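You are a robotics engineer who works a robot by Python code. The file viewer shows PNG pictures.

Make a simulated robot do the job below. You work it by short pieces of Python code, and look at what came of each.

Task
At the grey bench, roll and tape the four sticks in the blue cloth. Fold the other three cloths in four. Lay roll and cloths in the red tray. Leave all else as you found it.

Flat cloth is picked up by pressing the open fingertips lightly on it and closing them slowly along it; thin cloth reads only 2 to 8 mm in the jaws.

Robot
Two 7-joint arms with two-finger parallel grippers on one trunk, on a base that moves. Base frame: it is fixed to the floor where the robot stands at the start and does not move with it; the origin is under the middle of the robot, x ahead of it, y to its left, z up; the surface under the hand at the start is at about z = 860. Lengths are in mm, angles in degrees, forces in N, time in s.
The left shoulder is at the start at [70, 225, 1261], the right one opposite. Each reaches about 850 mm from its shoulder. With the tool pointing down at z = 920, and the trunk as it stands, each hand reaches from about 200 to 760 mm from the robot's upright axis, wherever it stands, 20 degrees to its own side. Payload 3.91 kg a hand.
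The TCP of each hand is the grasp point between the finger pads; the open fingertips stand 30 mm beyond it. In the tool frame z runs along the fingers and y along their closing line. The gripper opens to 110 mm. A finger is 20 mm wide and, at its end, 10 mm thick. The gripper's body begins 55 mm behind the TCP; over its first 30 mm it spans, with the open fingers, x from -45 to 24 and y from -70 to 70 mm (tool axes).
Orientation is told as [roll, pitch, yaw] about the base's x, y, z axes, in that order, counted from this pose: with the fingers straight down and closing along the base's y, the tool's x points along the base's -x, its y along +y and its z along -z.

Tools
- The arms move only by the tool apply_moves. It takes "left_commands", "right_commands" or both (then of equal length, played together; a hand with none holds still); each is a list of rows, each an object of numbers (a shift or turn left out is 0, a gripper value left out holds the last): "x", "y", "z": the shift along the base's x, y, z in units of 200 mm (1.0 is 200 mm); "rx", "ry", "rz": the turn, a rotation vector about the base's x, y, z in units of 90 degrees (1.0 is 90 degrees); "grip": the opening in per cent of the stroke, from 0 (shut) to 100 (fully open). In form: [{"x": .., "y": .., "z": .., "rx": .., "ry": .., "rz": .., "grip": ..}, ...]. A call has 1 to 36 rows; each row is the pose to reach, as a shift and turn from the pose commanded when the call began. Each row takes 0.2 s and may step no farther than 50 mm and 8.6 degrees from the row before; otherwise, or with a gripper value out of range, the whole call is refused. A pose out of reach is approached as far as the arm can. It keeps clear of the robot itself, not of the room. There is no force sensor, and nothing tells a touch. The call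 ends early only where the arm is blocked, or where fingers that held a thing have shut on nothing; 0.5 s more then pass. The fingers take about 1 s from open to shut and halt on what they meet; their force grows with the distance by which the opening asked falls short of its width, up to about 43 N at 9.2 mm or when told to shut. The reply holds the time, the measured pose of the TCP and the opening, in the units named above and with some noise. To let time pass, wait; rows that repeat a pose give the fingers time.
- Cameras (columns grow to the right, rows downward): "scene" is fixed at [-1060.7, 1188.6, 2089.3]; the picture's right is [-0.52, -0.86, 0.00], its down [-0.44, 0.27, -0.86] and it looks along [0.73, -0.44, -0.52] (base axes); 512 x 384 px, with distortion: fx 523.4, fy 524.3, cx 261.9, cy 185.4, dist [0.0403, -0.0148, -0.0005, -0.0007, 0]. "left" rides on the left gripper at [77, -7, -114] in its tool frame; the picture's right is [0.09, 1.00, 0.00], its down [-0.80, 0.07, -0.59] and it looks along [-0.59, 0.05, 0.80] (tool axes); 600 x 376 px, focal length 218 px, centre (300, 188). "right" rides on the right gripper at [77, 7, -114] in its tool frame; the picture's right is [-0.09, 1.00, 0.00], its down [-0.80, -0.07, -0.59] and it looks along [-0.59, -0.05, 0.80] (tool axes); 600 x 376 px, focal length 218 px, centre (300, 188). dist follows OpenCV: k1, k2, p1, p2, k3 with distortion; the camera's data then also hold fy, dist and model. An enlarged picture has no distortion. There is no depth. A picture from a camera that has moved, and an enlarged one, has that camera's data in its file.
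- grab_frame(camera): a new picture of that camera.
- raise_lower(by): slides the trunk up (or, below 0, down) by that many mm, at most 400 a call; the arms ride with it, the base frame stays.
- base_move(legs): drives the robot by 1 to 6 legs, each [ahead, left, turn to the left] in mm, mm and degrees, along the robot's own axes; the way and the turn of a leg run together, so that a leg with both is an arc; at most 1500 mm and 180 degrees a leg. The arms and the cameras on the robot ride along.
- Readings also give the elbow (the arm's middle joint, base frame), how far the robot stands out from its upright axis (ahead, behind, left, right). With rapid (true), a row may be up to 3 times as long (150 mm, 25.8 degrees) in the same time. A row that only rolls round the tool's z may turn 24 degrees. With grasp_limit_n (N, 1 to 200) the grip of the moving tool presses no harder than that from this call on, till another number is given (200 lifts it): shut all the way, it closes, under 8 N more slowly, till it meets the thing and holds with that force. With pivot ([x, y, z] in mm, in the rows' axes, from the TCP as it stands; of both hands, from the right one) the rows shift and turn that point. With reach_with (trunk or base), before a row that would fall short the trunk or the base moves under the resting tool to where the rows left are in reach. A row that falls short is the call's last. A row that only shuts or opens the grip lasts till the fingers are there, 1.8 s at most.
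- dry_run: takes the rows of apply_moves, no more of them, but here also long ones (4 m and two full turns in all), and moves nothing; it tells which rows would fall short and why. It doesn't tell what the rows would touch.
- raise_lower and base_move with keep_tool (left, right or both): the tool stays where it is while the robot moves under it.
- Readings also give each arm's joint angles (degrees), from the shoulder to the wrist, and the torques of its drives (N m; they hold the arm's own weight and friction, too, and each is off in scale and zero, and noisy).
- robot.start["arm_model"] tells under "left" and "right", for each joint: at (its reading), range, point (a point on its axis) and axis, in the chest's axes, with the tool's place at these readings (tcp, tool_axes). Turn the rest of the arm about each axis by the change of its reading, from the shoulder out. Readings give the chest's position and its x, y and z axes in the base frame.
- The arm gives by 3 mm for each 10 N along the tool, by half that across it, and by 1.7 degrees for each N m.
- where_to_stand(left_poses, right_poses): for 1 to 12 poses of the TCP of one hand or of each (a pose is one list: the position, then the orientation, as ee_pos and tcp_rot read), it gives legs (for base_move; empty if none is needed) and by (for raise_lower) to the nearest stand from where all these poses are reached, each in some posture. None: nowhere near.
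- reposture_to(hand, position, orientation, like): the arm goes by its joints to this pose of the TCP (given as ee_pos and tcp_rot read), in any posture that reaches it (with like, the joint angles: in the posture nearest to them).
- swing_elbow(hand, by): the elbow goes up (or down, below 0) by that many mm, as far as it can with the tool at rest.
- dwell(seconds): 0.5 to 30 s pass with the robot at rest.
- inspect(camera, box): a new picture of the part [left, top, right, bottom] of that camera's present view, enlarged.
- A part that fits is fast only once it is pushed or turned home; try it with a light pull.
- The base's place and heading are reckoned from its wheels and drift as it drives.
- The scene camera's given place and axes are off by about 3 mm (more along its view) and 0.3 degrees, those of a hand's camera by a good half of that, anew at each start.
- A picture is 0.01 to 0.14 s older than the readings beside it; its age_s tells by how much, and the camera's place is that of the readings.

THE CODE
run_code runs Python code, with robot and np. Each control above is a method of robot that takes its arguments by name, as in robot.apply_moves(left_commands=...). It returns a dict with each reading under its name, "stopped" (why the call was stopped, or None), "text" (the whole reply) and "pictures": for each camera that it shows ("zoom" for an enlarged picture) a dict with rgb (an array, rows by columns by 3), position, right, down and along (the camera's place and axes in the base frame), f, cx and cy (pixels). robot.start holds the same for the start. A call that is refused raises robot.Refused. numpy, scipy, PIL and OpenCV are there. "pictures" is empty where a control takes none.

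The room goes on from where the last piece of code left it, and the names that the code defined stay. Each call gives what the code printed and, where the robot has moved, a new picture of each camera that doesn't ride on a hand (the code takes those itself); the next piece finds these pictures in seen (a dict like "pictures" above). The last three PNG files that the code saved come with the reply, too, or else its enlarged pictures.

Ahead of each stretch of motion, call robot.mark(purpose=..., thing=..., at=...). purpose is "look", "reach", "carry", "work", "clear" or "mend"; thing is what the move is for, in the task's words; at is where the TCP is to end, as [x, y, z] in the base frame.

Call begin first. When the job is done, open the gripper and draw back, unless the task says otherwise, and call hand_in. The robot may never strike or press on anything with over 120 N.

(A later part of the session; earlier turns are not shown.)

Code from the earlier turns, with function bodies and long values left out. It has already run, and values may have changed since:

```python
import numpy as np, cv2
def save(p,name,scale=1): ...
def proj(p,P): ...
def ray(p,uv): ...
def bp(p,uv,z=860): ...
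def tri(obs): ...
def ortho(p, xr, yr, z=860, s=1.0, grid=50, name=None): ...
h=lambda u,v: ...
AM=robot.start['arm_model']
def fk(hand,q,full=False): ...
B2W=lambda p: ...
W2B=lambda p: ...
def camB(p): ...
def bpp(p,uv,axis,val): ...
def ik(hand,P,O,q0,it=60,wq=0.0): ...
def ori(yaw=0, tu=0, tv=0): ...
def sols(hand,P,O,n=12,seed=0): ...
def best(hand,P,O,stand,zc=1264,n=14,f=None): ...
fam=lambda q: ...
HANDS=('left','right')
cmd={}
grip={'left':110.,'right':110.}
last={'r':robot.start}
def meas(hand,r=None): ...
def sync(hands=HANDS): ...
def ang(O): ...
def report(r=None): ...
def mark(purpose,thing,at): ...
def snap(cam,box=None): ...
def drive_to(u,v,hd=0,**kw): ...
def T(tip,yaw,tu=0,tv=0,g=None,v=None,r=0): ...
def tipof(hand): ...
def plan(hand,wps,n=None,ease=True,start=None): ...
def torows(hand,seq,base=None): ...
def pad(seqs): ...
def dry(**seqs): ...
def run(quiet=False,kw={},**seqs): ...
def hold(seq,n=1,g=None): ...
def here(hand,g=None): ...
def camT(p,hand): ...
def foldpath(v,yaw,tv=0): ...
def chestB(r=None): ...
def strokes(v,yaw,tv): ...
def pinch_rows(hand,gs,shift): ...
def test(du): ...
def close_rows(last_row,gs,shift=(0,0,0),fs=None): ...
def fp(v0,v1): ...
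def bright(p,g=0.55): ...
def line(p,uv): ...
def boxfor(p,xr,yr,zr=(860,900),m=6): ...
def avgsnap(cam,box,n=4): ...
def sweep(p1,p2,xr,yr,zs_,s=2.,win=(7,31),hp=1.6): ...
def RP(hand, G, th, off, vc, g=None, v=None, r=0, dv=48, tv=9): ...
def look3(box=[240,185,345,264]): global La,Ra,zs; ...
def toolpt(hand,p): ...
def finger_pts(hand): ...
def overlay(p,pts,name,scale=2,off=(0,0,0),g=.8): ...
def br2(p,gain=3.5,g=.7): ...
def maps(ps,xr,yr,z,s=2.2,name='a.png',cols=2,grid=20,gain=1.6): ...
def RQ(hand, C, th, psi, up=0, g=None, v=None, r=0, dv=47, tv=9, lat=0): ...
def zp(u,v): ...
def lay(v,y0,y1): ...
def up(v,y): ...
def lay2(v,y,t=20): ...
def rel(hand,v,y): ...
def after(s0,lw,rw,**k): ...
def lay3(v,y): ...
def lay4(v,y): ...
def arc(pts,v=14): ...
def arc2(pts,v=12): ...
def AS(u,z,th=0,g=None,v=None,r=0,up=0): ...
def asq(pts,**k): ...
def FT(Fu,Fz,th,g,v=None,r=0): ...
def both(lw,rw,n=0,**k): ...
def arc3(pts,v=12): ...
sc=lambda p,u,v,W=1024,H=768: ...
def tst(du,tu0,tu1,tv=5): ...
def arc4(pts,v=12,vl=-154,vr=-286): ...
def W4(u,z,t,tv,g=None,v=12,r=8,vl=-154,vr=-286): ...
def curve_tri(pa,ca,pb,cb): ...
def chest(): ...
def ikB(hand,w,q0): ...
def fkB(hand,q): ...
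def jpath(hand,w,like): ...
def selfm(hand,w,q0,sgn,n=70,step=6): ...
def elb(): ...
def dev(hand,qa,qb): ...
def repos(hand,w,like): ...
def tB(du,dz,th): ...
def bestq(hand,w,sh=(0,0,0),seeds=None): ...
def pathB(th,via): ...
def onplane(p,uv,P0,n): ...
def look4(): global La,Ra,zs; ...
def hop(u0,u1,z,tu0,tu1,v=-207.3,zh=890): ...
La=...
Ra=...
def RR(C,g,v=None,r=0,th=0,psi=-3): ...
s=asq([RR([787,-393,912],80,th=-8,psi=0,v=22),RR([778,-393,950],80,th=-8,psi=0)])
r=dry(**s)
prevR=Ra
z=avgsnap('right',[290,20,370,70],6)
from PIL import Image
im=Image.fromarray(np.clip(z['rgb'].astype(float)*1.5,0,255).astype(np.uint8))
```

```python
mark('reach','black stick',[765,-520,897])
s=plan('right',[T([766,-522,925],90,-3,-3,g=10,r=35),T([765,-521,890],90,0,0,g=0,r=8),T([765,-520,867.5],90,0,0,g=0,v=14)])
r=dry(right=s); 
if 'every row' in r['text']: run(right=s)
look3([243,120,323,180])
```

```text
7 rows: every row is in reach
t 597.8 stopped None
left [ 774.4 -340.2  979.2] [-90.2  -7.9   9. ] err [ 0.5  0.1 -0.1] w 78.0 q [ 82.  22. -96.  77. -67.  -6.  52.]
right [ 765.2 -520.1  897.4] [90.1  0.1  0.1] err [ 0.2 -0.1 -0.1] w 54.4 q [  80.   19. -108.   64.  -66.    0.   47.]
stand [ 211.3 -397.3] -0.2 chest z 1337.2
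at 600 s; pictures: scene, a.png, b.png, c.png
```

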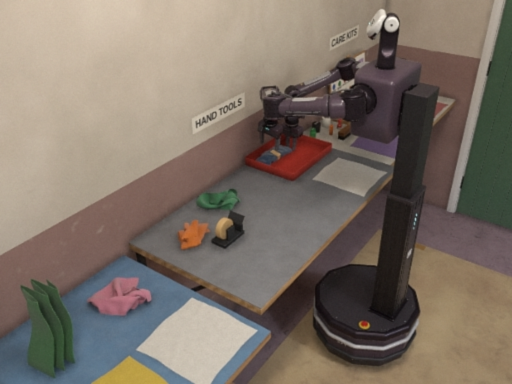

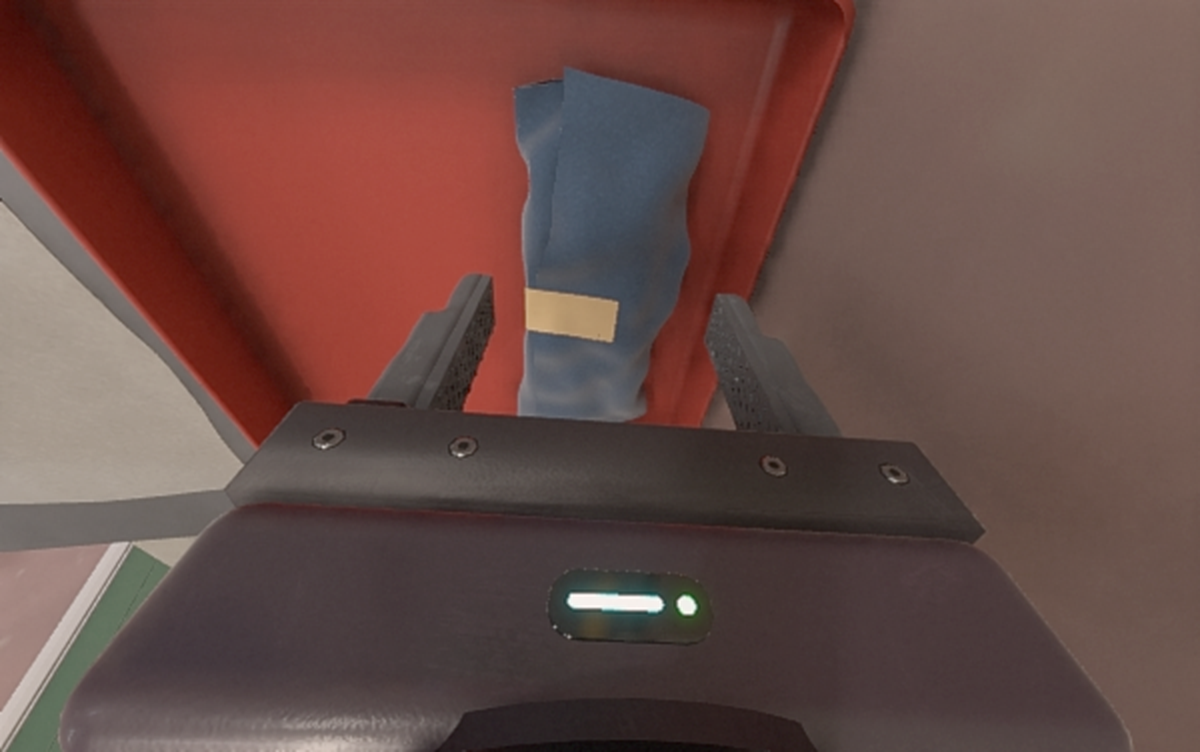

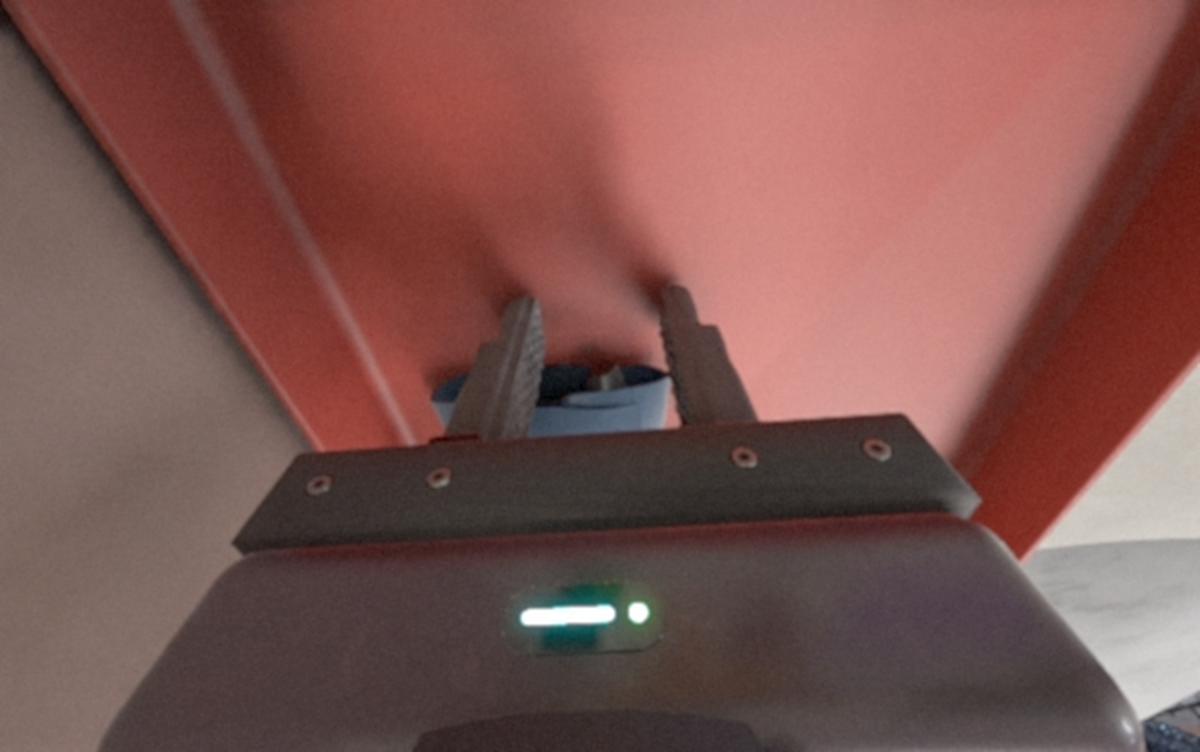

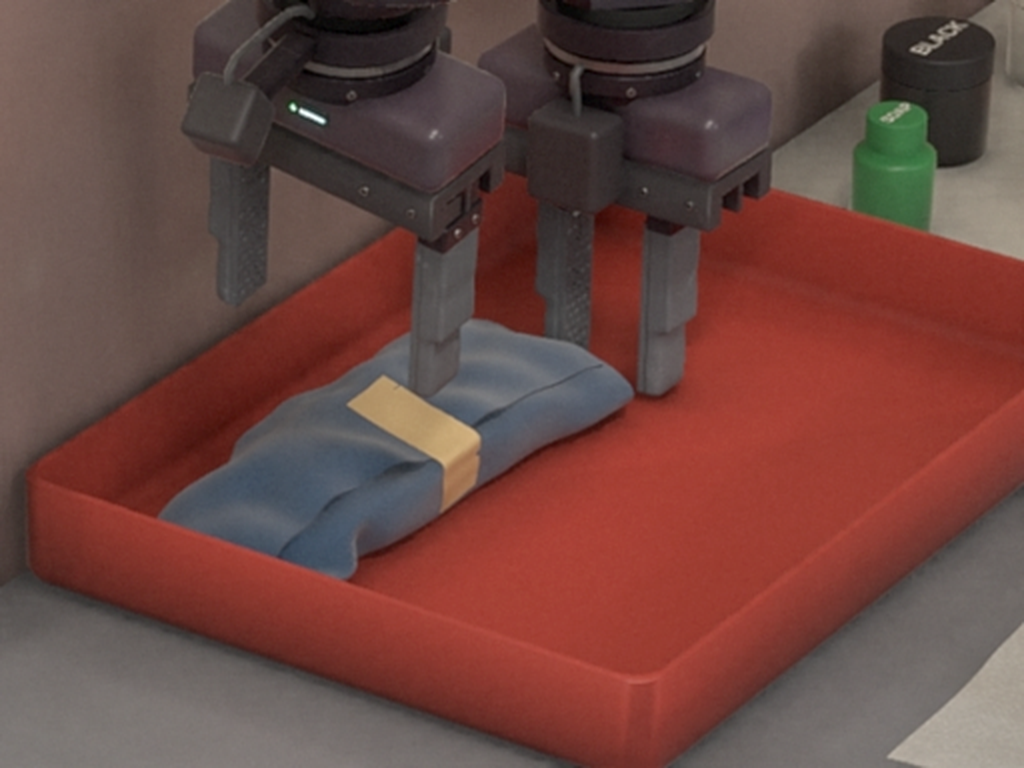

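```python
Ra=snap('right'); r=robot.grab_frame(camera='right'); print({k:v for k,v in r.items() if 'grip' in k or k=='time'})
print(bp(Ra,h(608,368),872))
if r.get('right_grip_width',0)<5:
    mark('work','black stick',[765,-501,897])
    s=plan('right',[T([765,-501,867.5],90,0,0,g=0,v=6)])
    s=s+plan('right',[T([765,-512,870],90,0,0,v=15,r=4),T([760,-516,905],90,-2,-2)],start=s[-1])
    run(right=s)
look3([243,120,323,180])
```

```text
{}
[ 763.5 -498.1  872. ]
t 603.1 stopped None
left [ 774.3 -340.4  979.1] [-90.2  -7.9   9. ] err [ 0.4 -0.1 -0.2] w 78.0 q [ 82.  22. -96.  77. -67.  -6.  52.]
right [ 759.1 -517.4  935.2] [90.  -2.1 -2. ] err [ 0.1 -0.3  0.2] w 0.0 q [  84.   24. -106.   74.  -67.   -1.   51.]
stand [ 211.3 -397.3] -0.2 chest z 1335.8
at 603 s; pictures: scene, a.png, b.png, c.png
```

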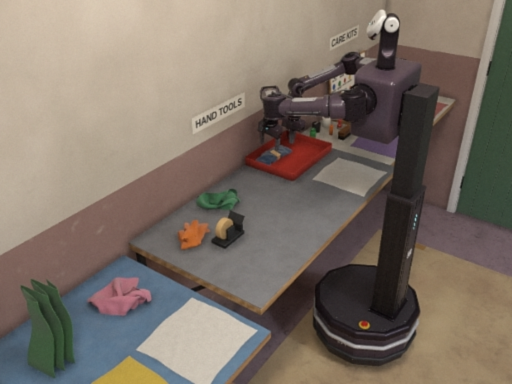

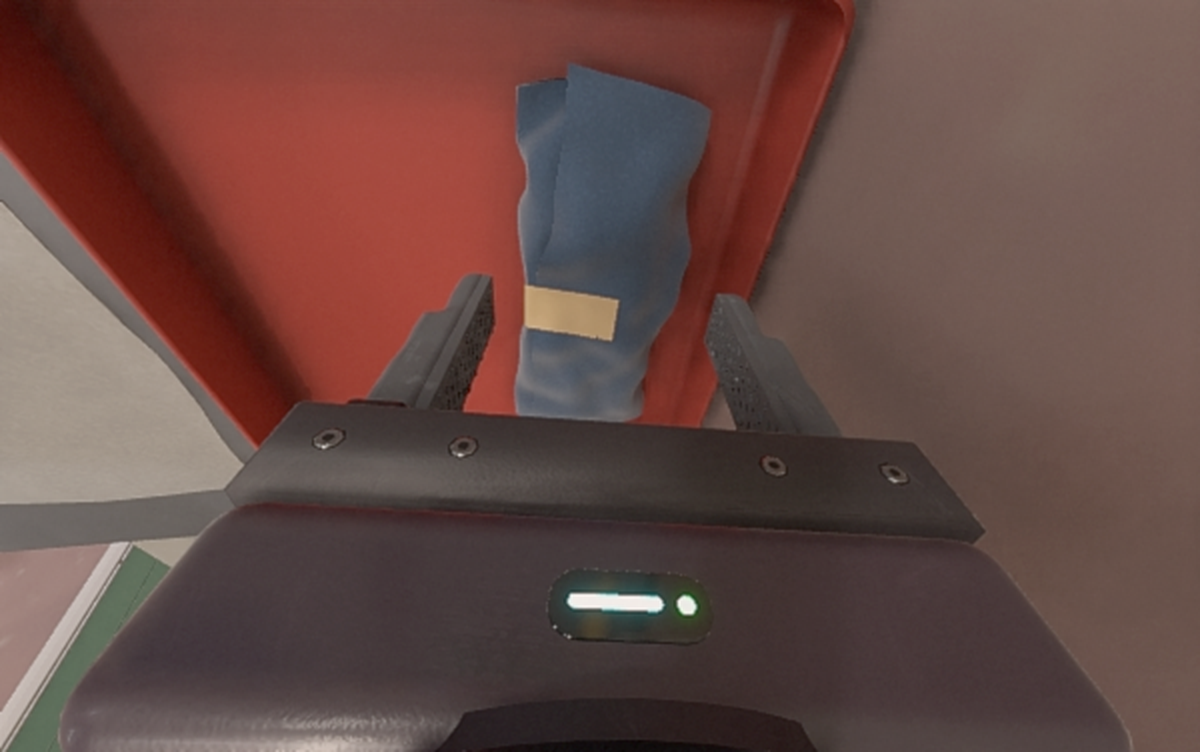

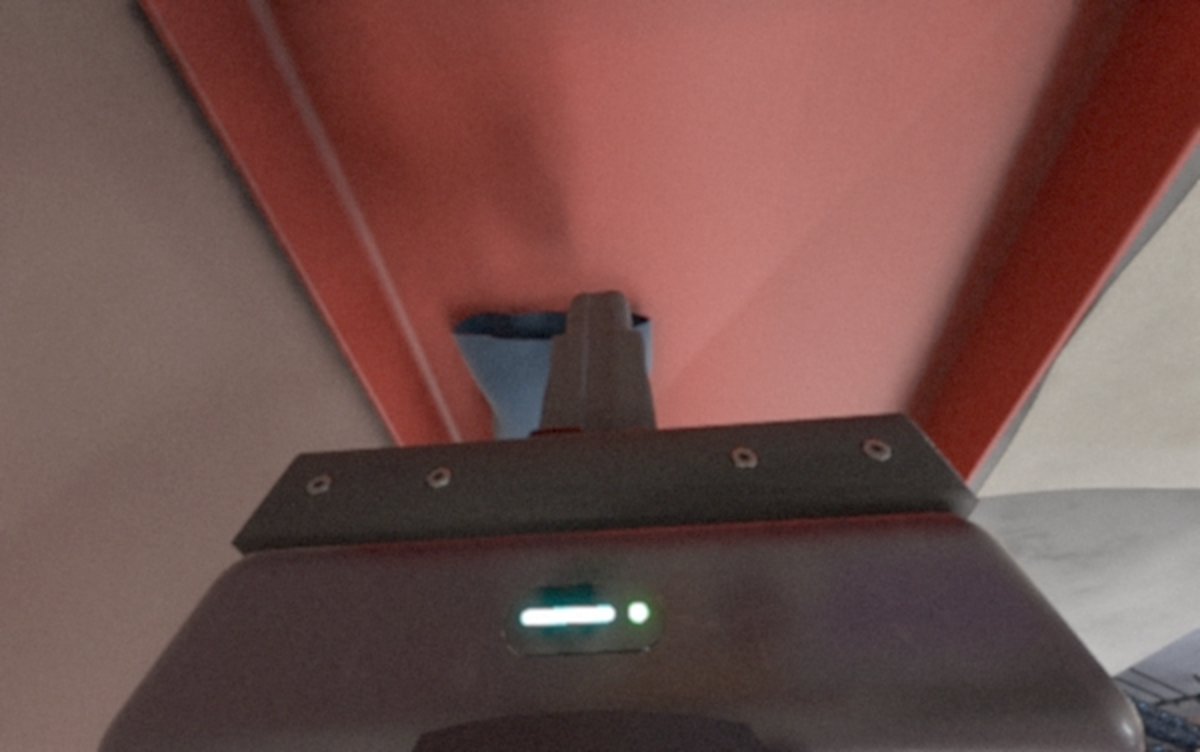

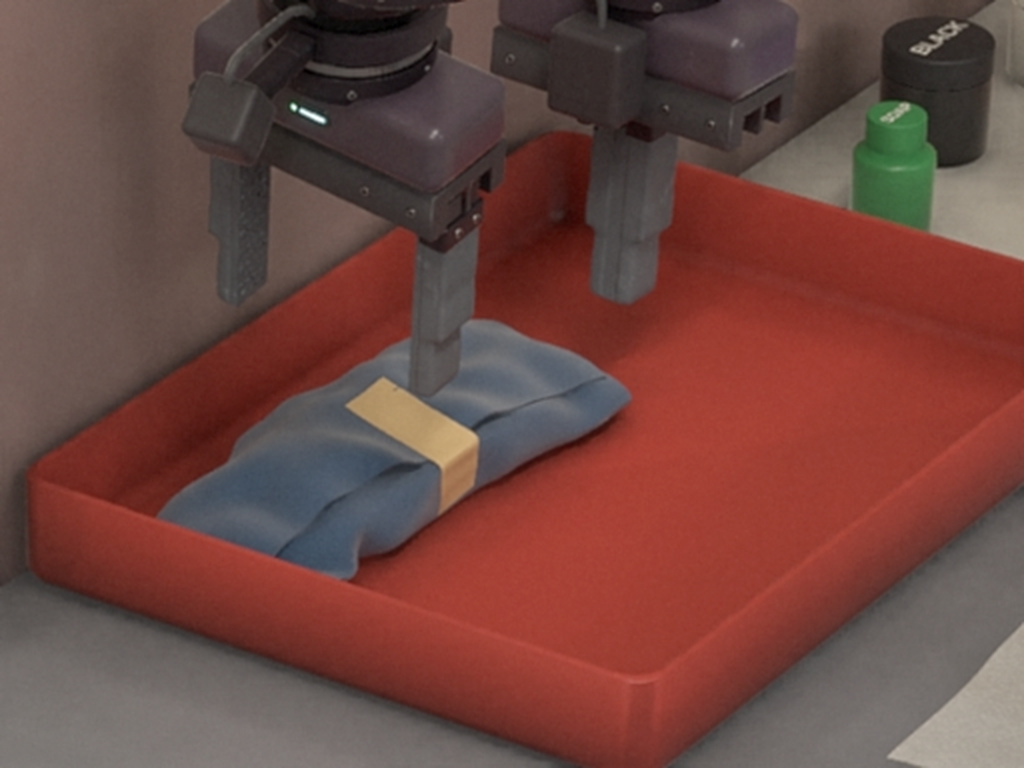

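```python
zs=avgsnap('scene',[300,145,400,220],4)
maps([zs],(230,600),(-650,-270),861,s=2.4,cols=1,gain=1.2)
print(AM['left']['range'])
st=np.array([211.3,-397.3,0])
for u0,v0 in ((-20,-400),(-20,-330)):
  sh=np.array([u0,v0,0])-st
  for nm,hand,w in [('pickN','left',T([284,-463,859],0)),('pickN180','left',T([284,-463,859],-180)),('pickF','right',T([515,-461,859],180)),('layN','left',T([284,-320,868],0,0,28)),('layN180','left',T([284,-320,868],-180,0,28)),('layF','right',T([515,-320,868],180,0,28)),('hiN','left',T([284,-463,985],0,0,10)),('hiF','right',T([515,-463,985],180,0,10))]:
    print(u0,v0,nm,bestq(hand,w,sh))
```

```text
[[-66.0, 170.0], [-23.0, 147.0], [-147.0, 147.0], [2.0, 144.0], [-84.0, 84.0], [-115.0, 115.0], [-172.0, 172.0]]
-20 -400 pickN (10, array([  95.,  -13., -131.,   99.,  -47.,   -1., -160.]), array([ 341., -260., 1347.]))
-20 -400 pickN180 (19, array([  80.,   -3., -116.,   96.,  -65.,  -12.,    9.]), array([ 345., -210., 1273.]))
-20 -400 pickF (25, array([  85.,    8., -121.,   65.,  -59.,    9.,  -29.]), array([ 351., -649., 1297.]))
-20 -400 layN (25, array([ 21.,  54., -57., 119., -58., -22., 126.]), array([ 129.,   59., 1162.]))
-20 -400 layN180 (25, array([ 21.,  55., -57., 119., -58., -22., -54.]), array([ 129.,   59., 1163.]))
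-20 -400 layF None
-20 -400 hiN (20, array([ 121.,   -3., -127.,  120.,  -34.,    6., -152.]), array([ 315., -209., 1476.]))
-20 -400 hiF (17, array([ 106.,    0., -130.,   74.,  -66.,   23.,  -18.]), array([ 345., -611., 1404.]))
-20 -330 pickN (4, array([  83.,  -18., -120.,   83.,  -62.,   -3., -168.]), array([ 329., -216., 1289.]))
-20 -330 pickN180 (10, array([  72.,  -13., -108.,   80.,  -73.,  -15.,    4.]), array([ 324., -193., 1238.]))
-20 -330 pickF (24, array([  85.,   19., -119.,   71.,  -60.,    5.,  -36.]), array([ 340., -638., 1296.]))
-20 -330 layN (28, array([ 36.,  45., -74., 116., -54., -27., 136.]), array([ 189.,   92., 1152.]))
-20 -330 layN180 (28, array([ 36.,  45., -75., 116., -54., -27., -44.]), array([ 191.,   92., 1154.]))
-20 -330 layF (4, array([  47.,  -19.,  -39.,   33.,  -35.,  -99., -108.]), array([ 267., -447., 1151.]))
-20 -330 hiN (15, array([ 107.,   -8., -114.,  106.,  -51.,    5., -156.]), array([ 336., -165., 1412.]))
-20 -330 hiF (16, array([ 106.,   12., -128.,   81.,  -68.,   17.,  -24.]), array([ 341., -604., 1404.]))
at 603 s; pictures: a.png
```

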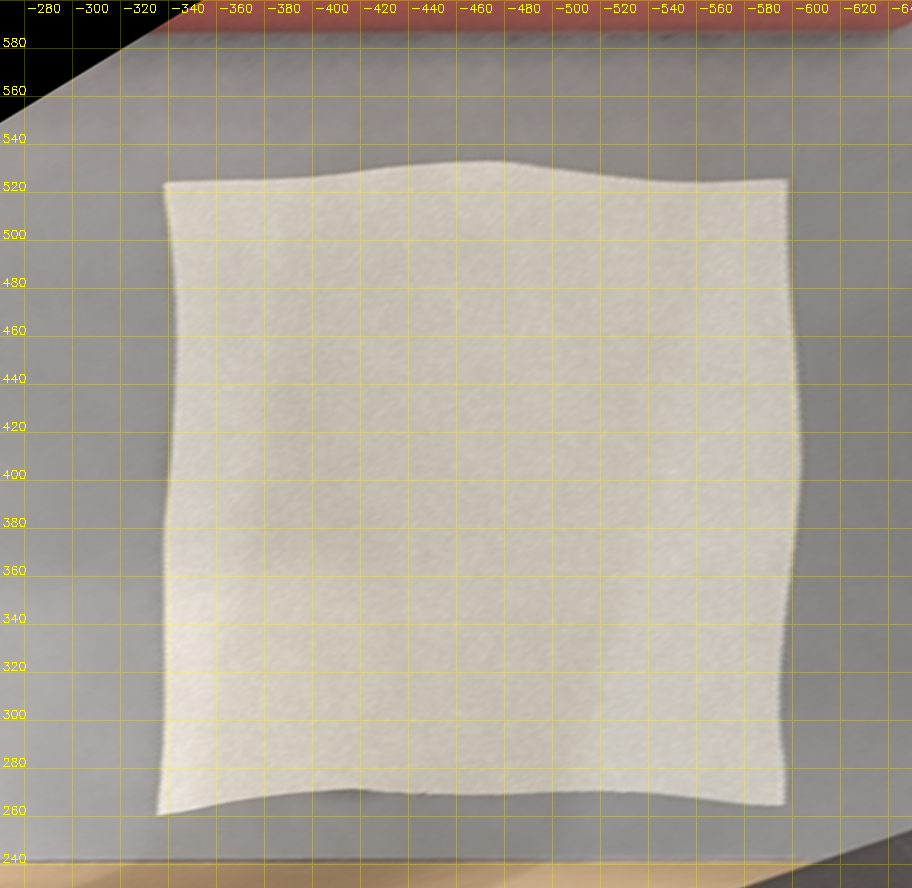

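```python
def PP(C,psi=0,half=116,th=0,tv=0,g=None,v=None,r=0,up=0,lat=0): return [RQ(k,C,th,psi,up=up,g=g,v=v,r=r,dv=half,tv=tv,lat=lat) for k in HANDS]
mark('reach','white cloth',[395,-465,985])
du,dv=211.3-(-30),-397.3-(-480)
P=PP([395+du,-465+dv,955],g=56)
s=both([P[0]],[T([735,-512,950],90,-2,-2,g=30,r=30),P[1]])
r=dry(**s)
if 'every row' in r['text']:
    run(**s,kw=dict(grasp_limit_n=15),quiet=True); drive_to(-30,-480)
La=snap('left'); Ra=snap('right')
maps([La,Ra],(230,560),(-630,-300),861,s=2.2,gain=1.1)
```

```text
5 rows: every row is in reach
t 607.2 stopped None
left [ 395.2 -349.   985.2] [-89.6  -0.1   0.2] err [0. 0. 0.] w 57.0 q [  93.   35. -110.  108.  -72.   -4.   72.]
right [ 396.7 -581.3  985.1] [90.3  0.1 -0.2] err [0. 0. 0.] w 55.5 q [  92.   31. -108.  106.  -72.   -3.   74.]
stand [ -30.8 -478.8] 0.2 chest z 1335.2
at 607 s; pictures: scene, a.png
```

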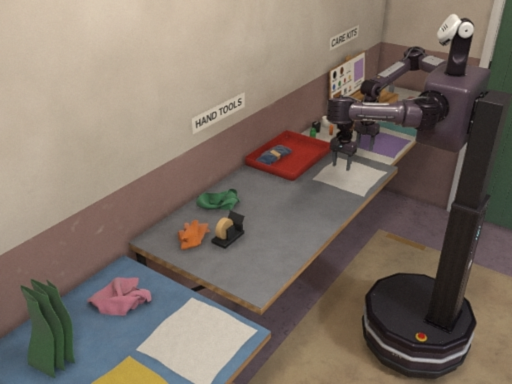

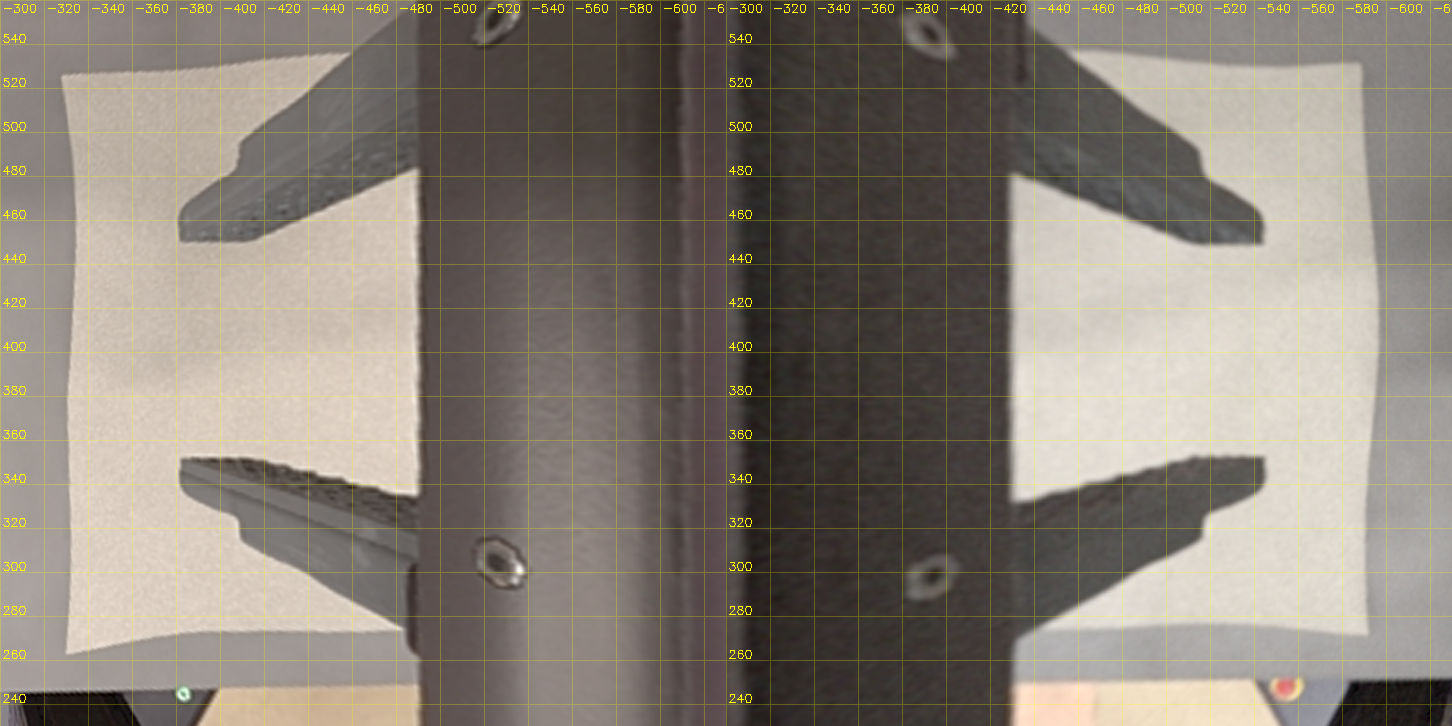

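```python
C1=np.array([397.5,-464.]); psi1=1.7
mark('reach','white cloth',[397.5,-464,889])
s=asq([PP([*C1,874],psi1,118,g=56,r=4),PP([*C1,858.8],psi1,118,g=56,v=7)])
run(**s,quiet=True)
mark('work','white cloth',[397.5,-464,889])
gs=[49,42,35,28,21,13,6,0]
s={k:close_rows((cmd[k][0],cmd[k][1],56),gs) for k in HANDS}
try: run(**s,kw=dict(grasp_limit_n=15))
except RuntimeError: pass
print([last['r'][k+'_grip_width'] for k in HANDS])
WB=[300,145,400,220]
look3(WB)
```

```text
t 619.3 stopped None
left [ 393.6 -346.2  890.9] [-88.5  -0.2   0.2] err [-0.4 -0.2  2.1] w 9.8 q [  82.   32. -115.   98.  -62.  -11.   66.]
right [ 401.4 -581.2  891.2] [91.9 -0.4 -0.1] err [0.4 0.7 2.4] w 8.2 q [  82.   27. -115.   96.  -62.  -10.   66.]
stand [ -30.8 -478.7] 0.2 chest z 1334.3
[9.8, 8.2]
at 619 s; pictures: scene, a.png, b.png, c.png
```

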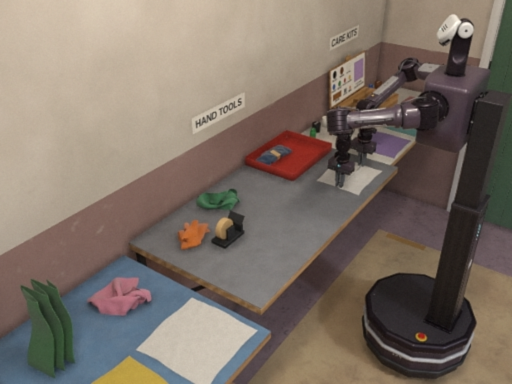

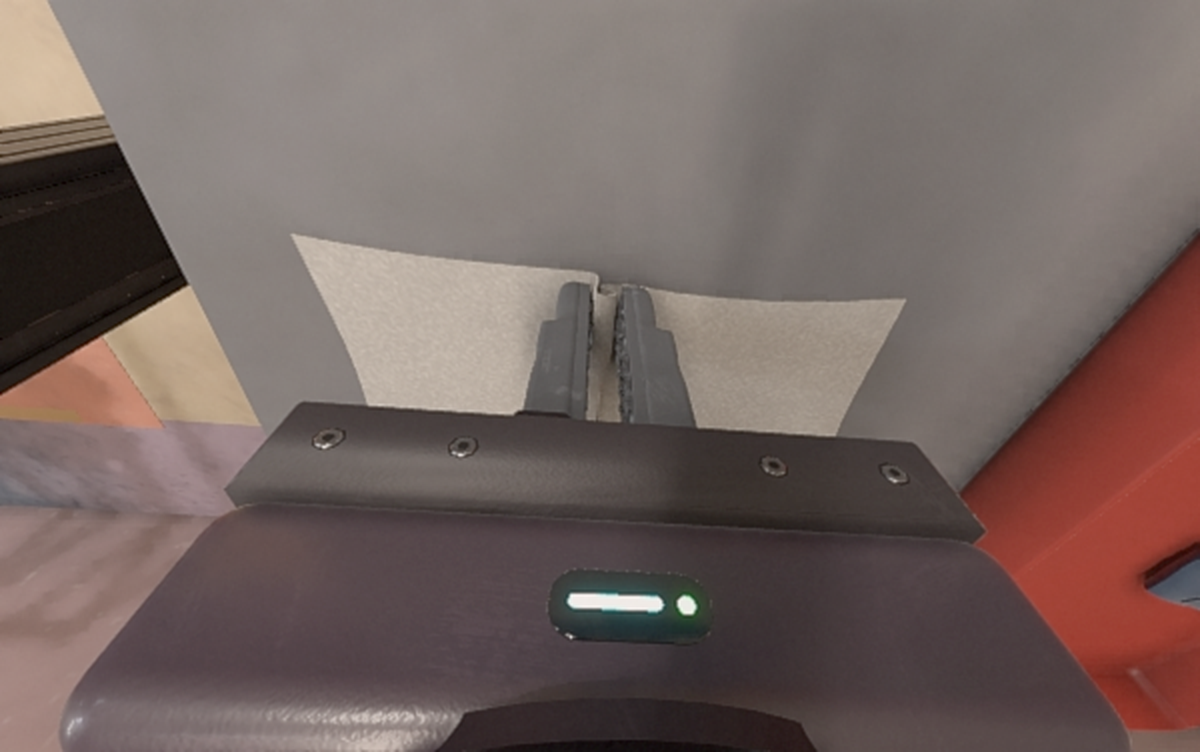

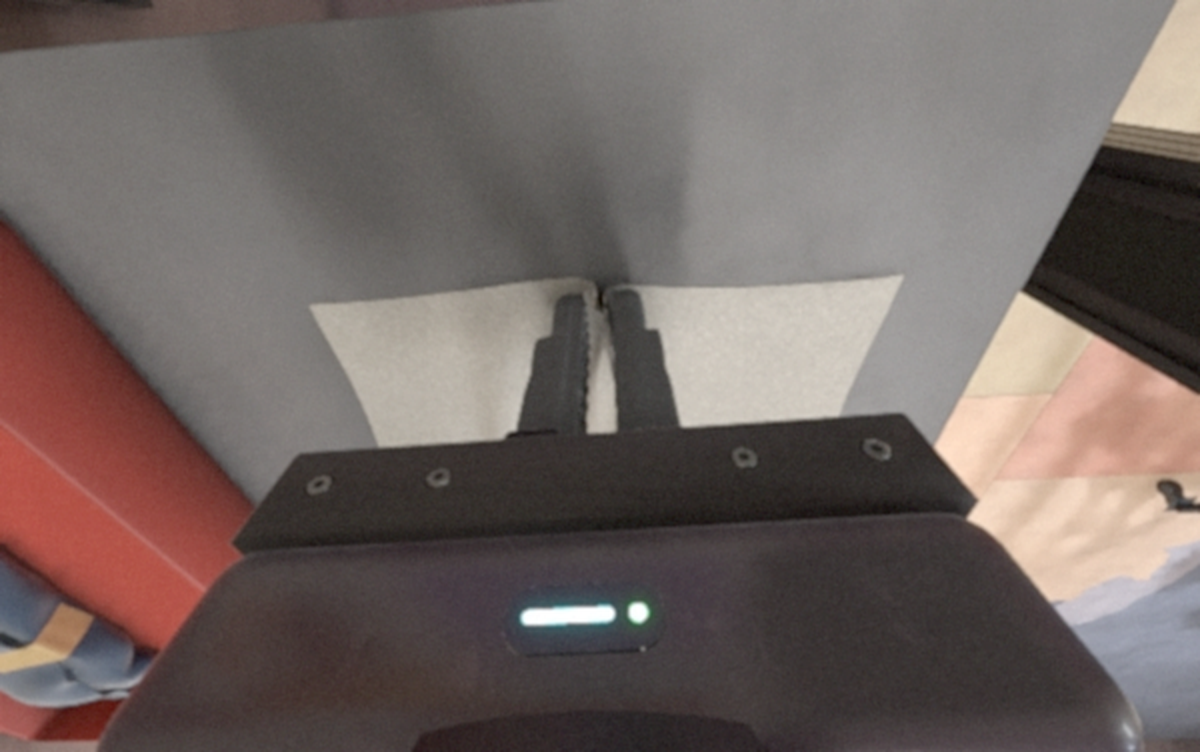

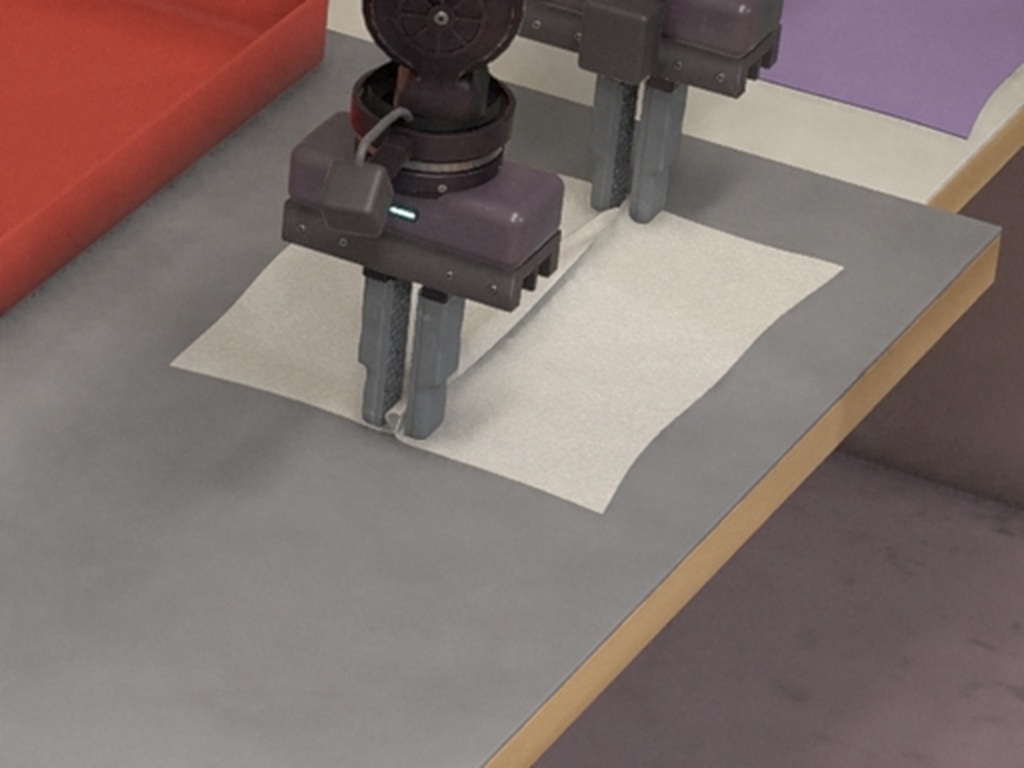

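```python
last['r']=robot.dwell(seconds=0.5); print(last['r']['time'],[last['r'][k+'_grip_width'] for k in HANDS])
a=avgsnap('left',[260,120,340,170],3); b=avgsnap('right',[260,120,340,170],3)
Image.fromarray(np.hstack([br2(a,1.2,.8),br2(b,1.2,.8)])).save('a.png')
La=snap('left'); Ra=snap('right')
maps([La,Ra],(230,560),(-630,-300),861,s=2.2,gain=1.1,name='b.png')
```

```text
619.8 [9.8, 8.2]
at 620 s; pictures: scene, a.png, b.png
```

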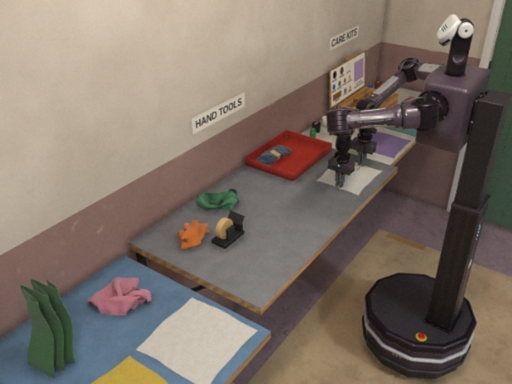

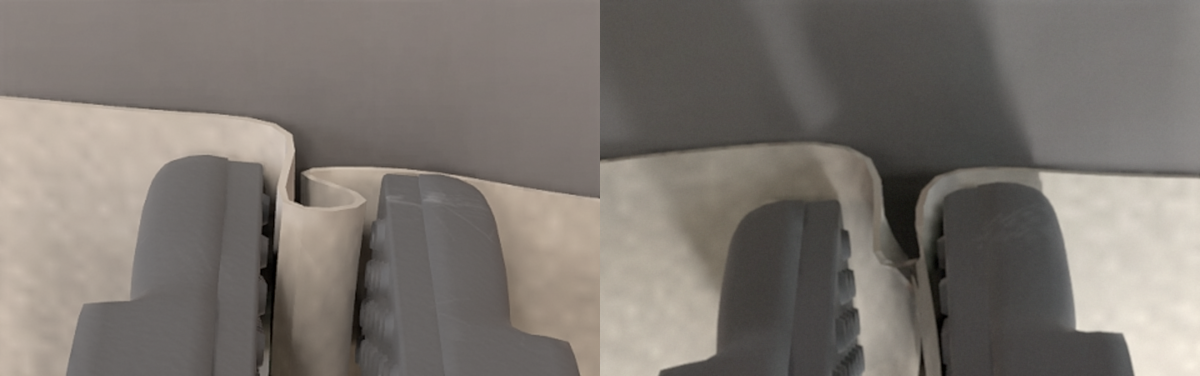

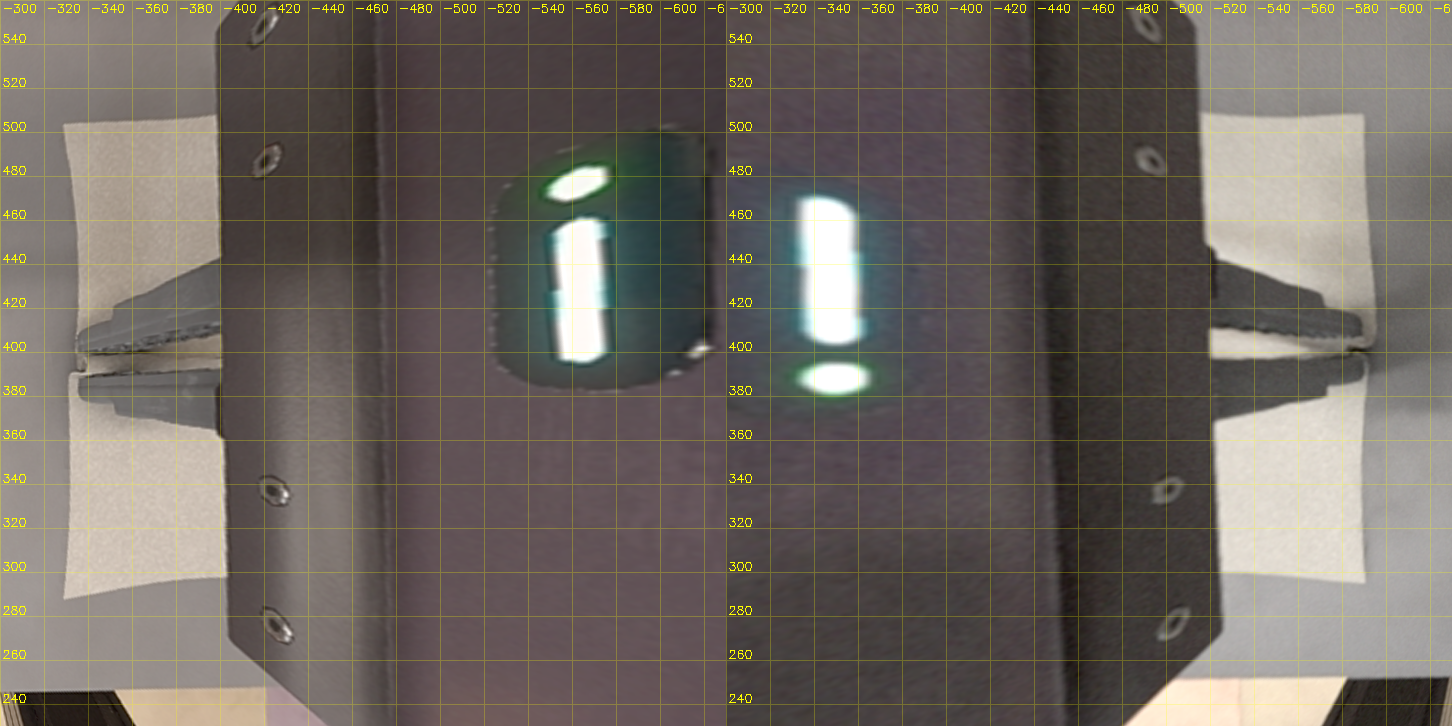

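```python
mark('work','white cloth',[397.5,-464,1010])
s=asq([PP([*C1,864],psi1,118,g=0,v=2.5)],n=3)
try: run(**s)
except RuntimeError: pass
w=[last['r'][k+'_grip_width'] for k in HANDS]; print(w)
a=snap('left',[260,120,340,170]); b=snap('right',[260,120,340,170])
Image.fromarray(np.hstack([br2(a,1.2,.8),br2(b,1.2,.8)])).save('a.png')
```

```text
t 621.1 stopped None
left [ 393.5 -345.9  894.5] [-88.5  -0.2   0.2] err [-0.5  0.2  0.5] w 9.8 q [  83.   32. -115.   99.  -62.  -11.   67.]
right [ 400.5 -581.7  894. ] [91.6 -0.1 -0. ] err [-0.5  0.2  0. ] w 2.9 q [  82.   27. -114.   96.  -63.  -10.   67.]
stand [ -30.8 -478.7] 0.2 chest z 1334.2
[9.8, 2.9]
at 621 s; pictures: scene, a.png
```

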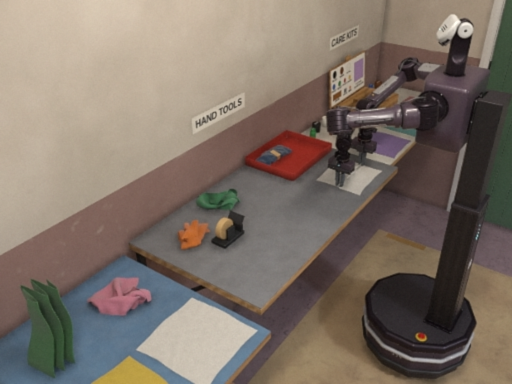

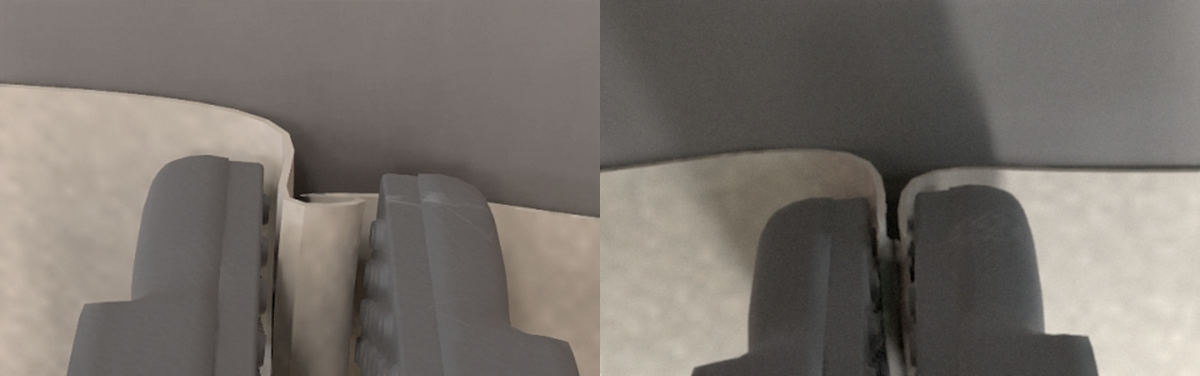

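```python
try: run(left=here('left',0),kw=dict(grasp_limit_n=35))
except RuntimeError: pass
w=[last['r'][k+'_grip_width'] for k in HANDS]; print(w)
a=snap('left',[260,120,340,170]); b=snap('right',[260,120,340,170])
Image.fromarray(np.hstack([br2(a,1.2,.8),br2(b,1.2,.8)])).save('a.png')
```

```text
t 621.9 stopped None
left [ 393.6 -346.5  894.4] [-88.5  -0.1   0.2] err [-0.4 -0.4  0.4] w 2.1 q [  83.   32. -115.   99.  -62.  -11.   67.]
right [ 400.3 -581.5  894.1] [91.6 -0.1 -0. ] err [-0.7  0.4  0.1] w 2.9 q [  82.   27. -114.   96.  -63.  -10.   67.]
stand [ -30.8 -478.7] 0.2 chest z 1334.3
[2.1, 2.9]
at 622 s; pictures: scene, a.png
```

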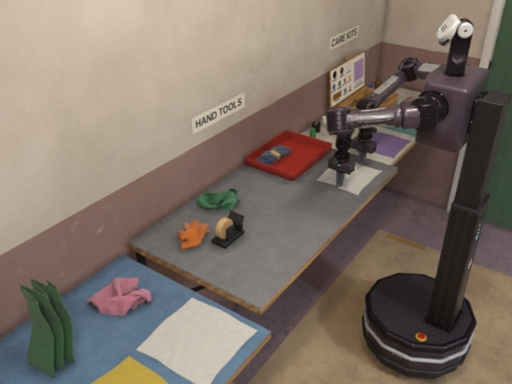

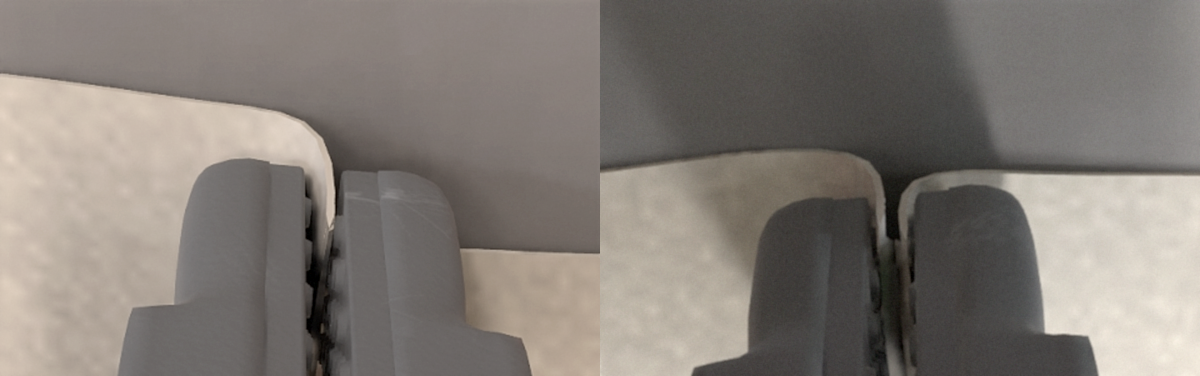

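```python
mark('work','white cloth',[450,-420,1015])
s=asq([PP([*C1,972],psi1,118.5,g=0,v=24,r=14),PP([445,-425,990],22,118.5,th=-10,v=22)])
r=dry(**s)
if 'every row' in r['text']:
    try: run(**s,kw=dict(grasp_limit_n=20))
    except RuntimeError: pass
WB=[295,125,395,200]
look3(WB)
```

```text
10 rows: every row is in reach
t 625.3 stopped None
left [ 395.6 -317.1 1019.4] [-68.3  -9.3  -3.5] err [-0.1  0.  -0.1] w 2.1 q [ 102.   40. -115.  119.  -72.  -10.   98.]
right [ 484.4 -537.3 1019.2] [111.4  -9.5  -3.8] err [-0.2 -0.5 -0.3] w 2.5 q [  98.   23. -110.   95.  -66.   -2.   50.]
stand [ -30.8 -478.7] 0.2 chest z 1333.8
at 626 s; pictures: scene, a.png, b.png, c.png
```

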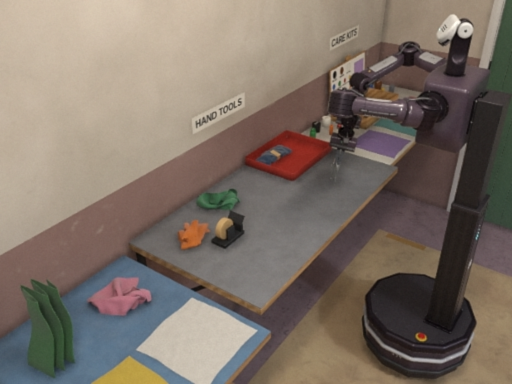

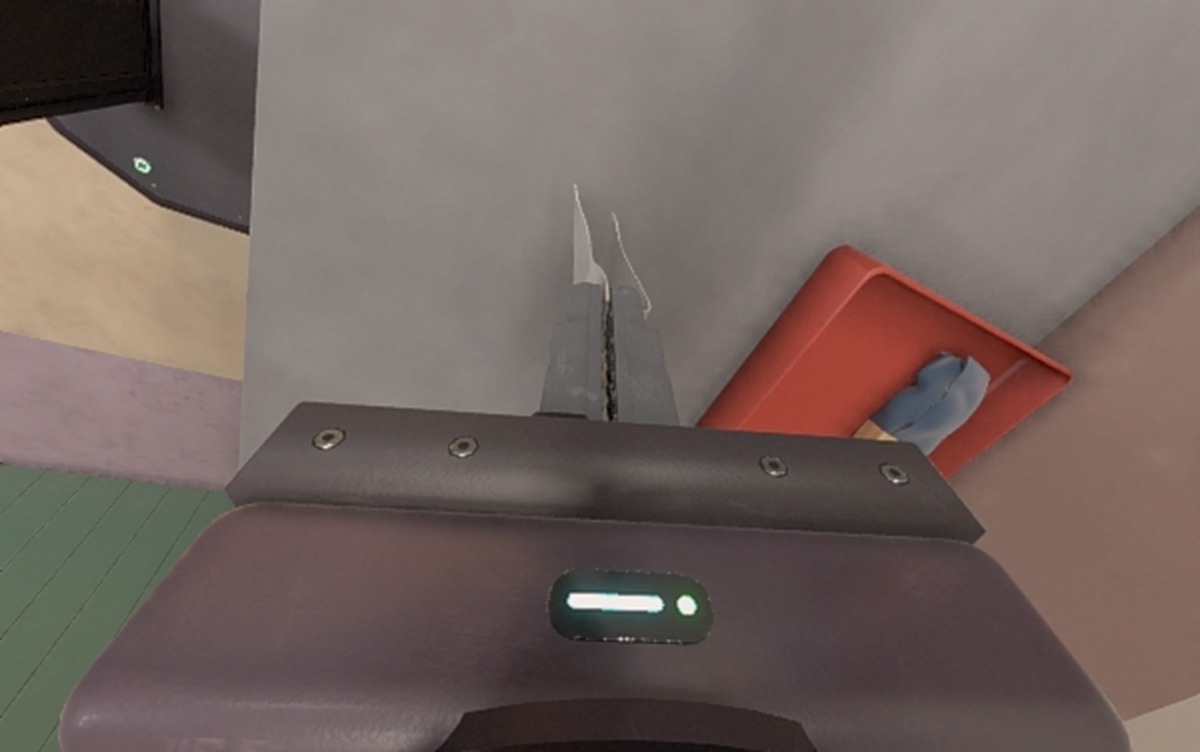

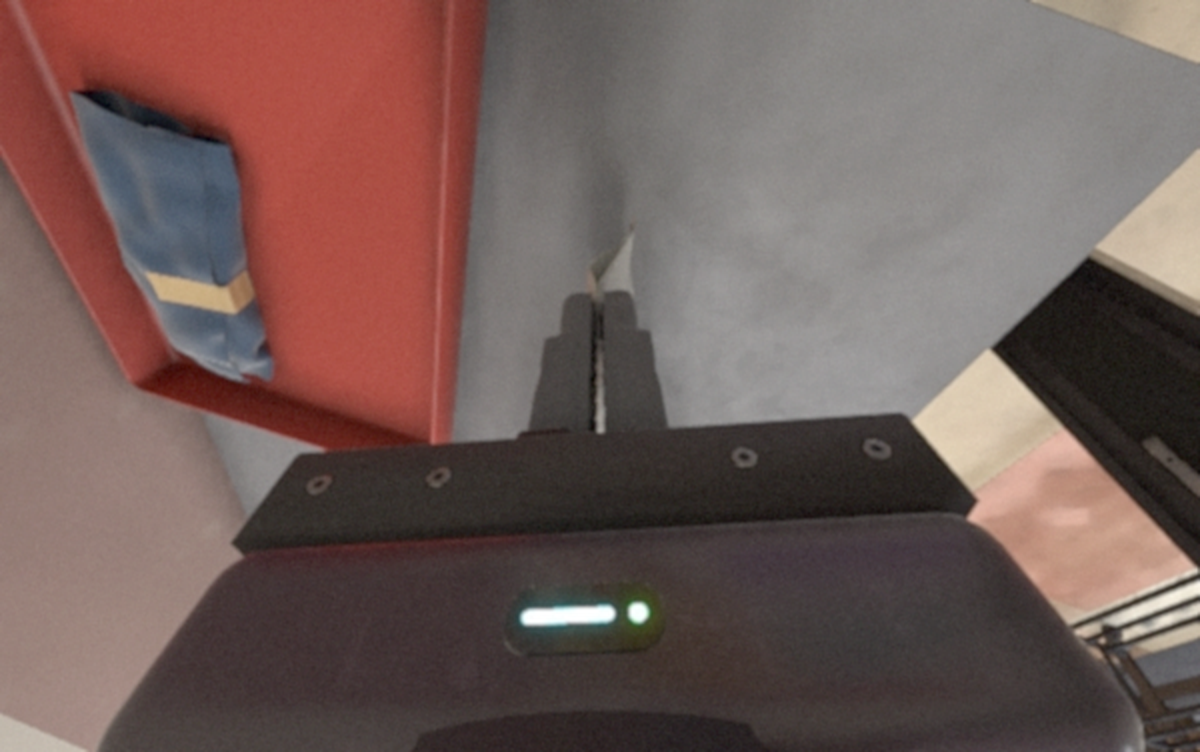

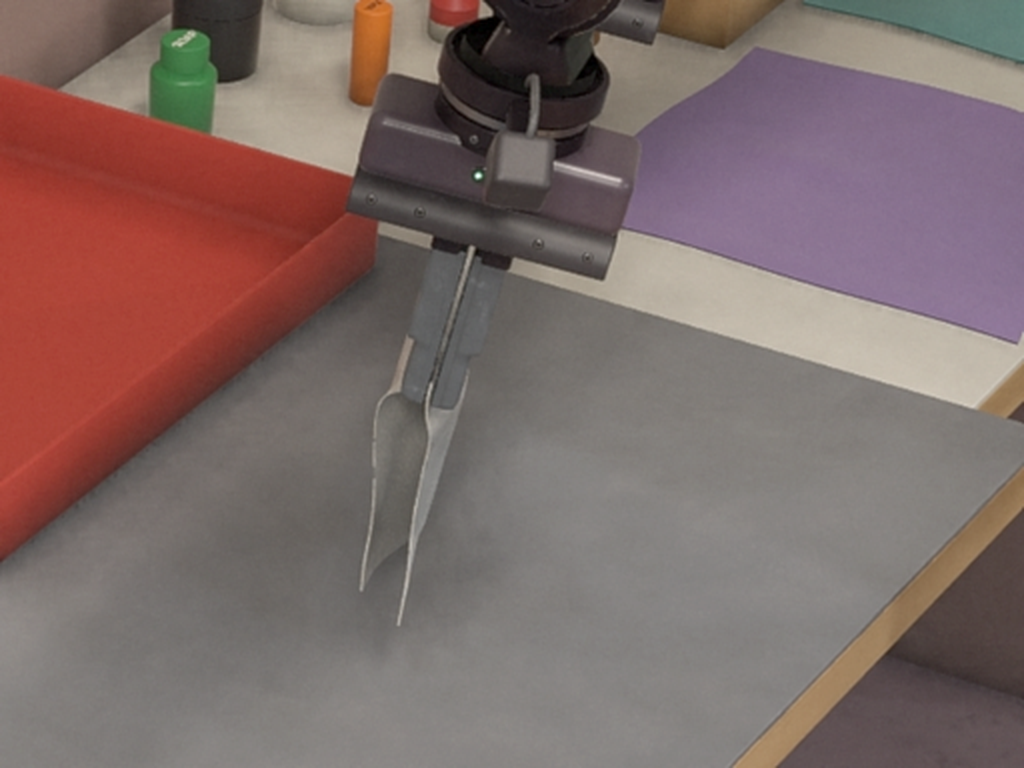

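```python
print(tri([(zs,sc(zs,400,626)),(La,h(575,185))]))
print(tri([(zs,sc(zs,361,591)),(La,h(613,212))]))
print(tipof('left') if True else 0)
for z in (870,880,890): print(bp(Ra,h(633,230),z))
def lay_path(Cs,psi,half,zh,drag=35,k=1.12,zend=869,th0=-15,th1=-28,sgn=-1,tv=0,ov=7):
    d=sgn*np.array([np.cos(np.radians(psi)),np.sin(np.radians(psi))]); Cs=np.array(Cs,float)
    z1=zh-ov; a=Cs+d*drag; b=a+d*(z1-4-zend)*k
    return [PP([*Cs,zh+2],psi,half,th0,tv,r=8,v=22),PP([*(Cs+d*12),z1],psi,half,th0,tv,r=5,v=16),PP([*a,z1-4],psi,half,th0-2*(th0<0)+2*(th0>0),tv,r=10,v=16),PP([*b,zend],psi,half,th1,tv,v=20)],b
pts,b=lay_path([478,-385],38,118.5,970); print(b)
s=asq(pts); print(len(s['left'])); r=dry(**s)
```

```text
(array([ 391.9, -296.3,  889.9]), [array([-2.3, -0.4]), array([-1.8, -0.2])])
(array([ 413.3, -298.4,  899.6]), [array([-2.7, -0.8]), array([-2.2, -0.4])])
[ 400.6 -315.1  990. ]
[ 487.3 -525.8  870. ]
[ 487.3 -529.3  880. ]
[ 487.3 -532.9  890. ]
[ 371.  -468.6]
14
14 rows: every row is in reach
at 626 s; pictures: scene
```

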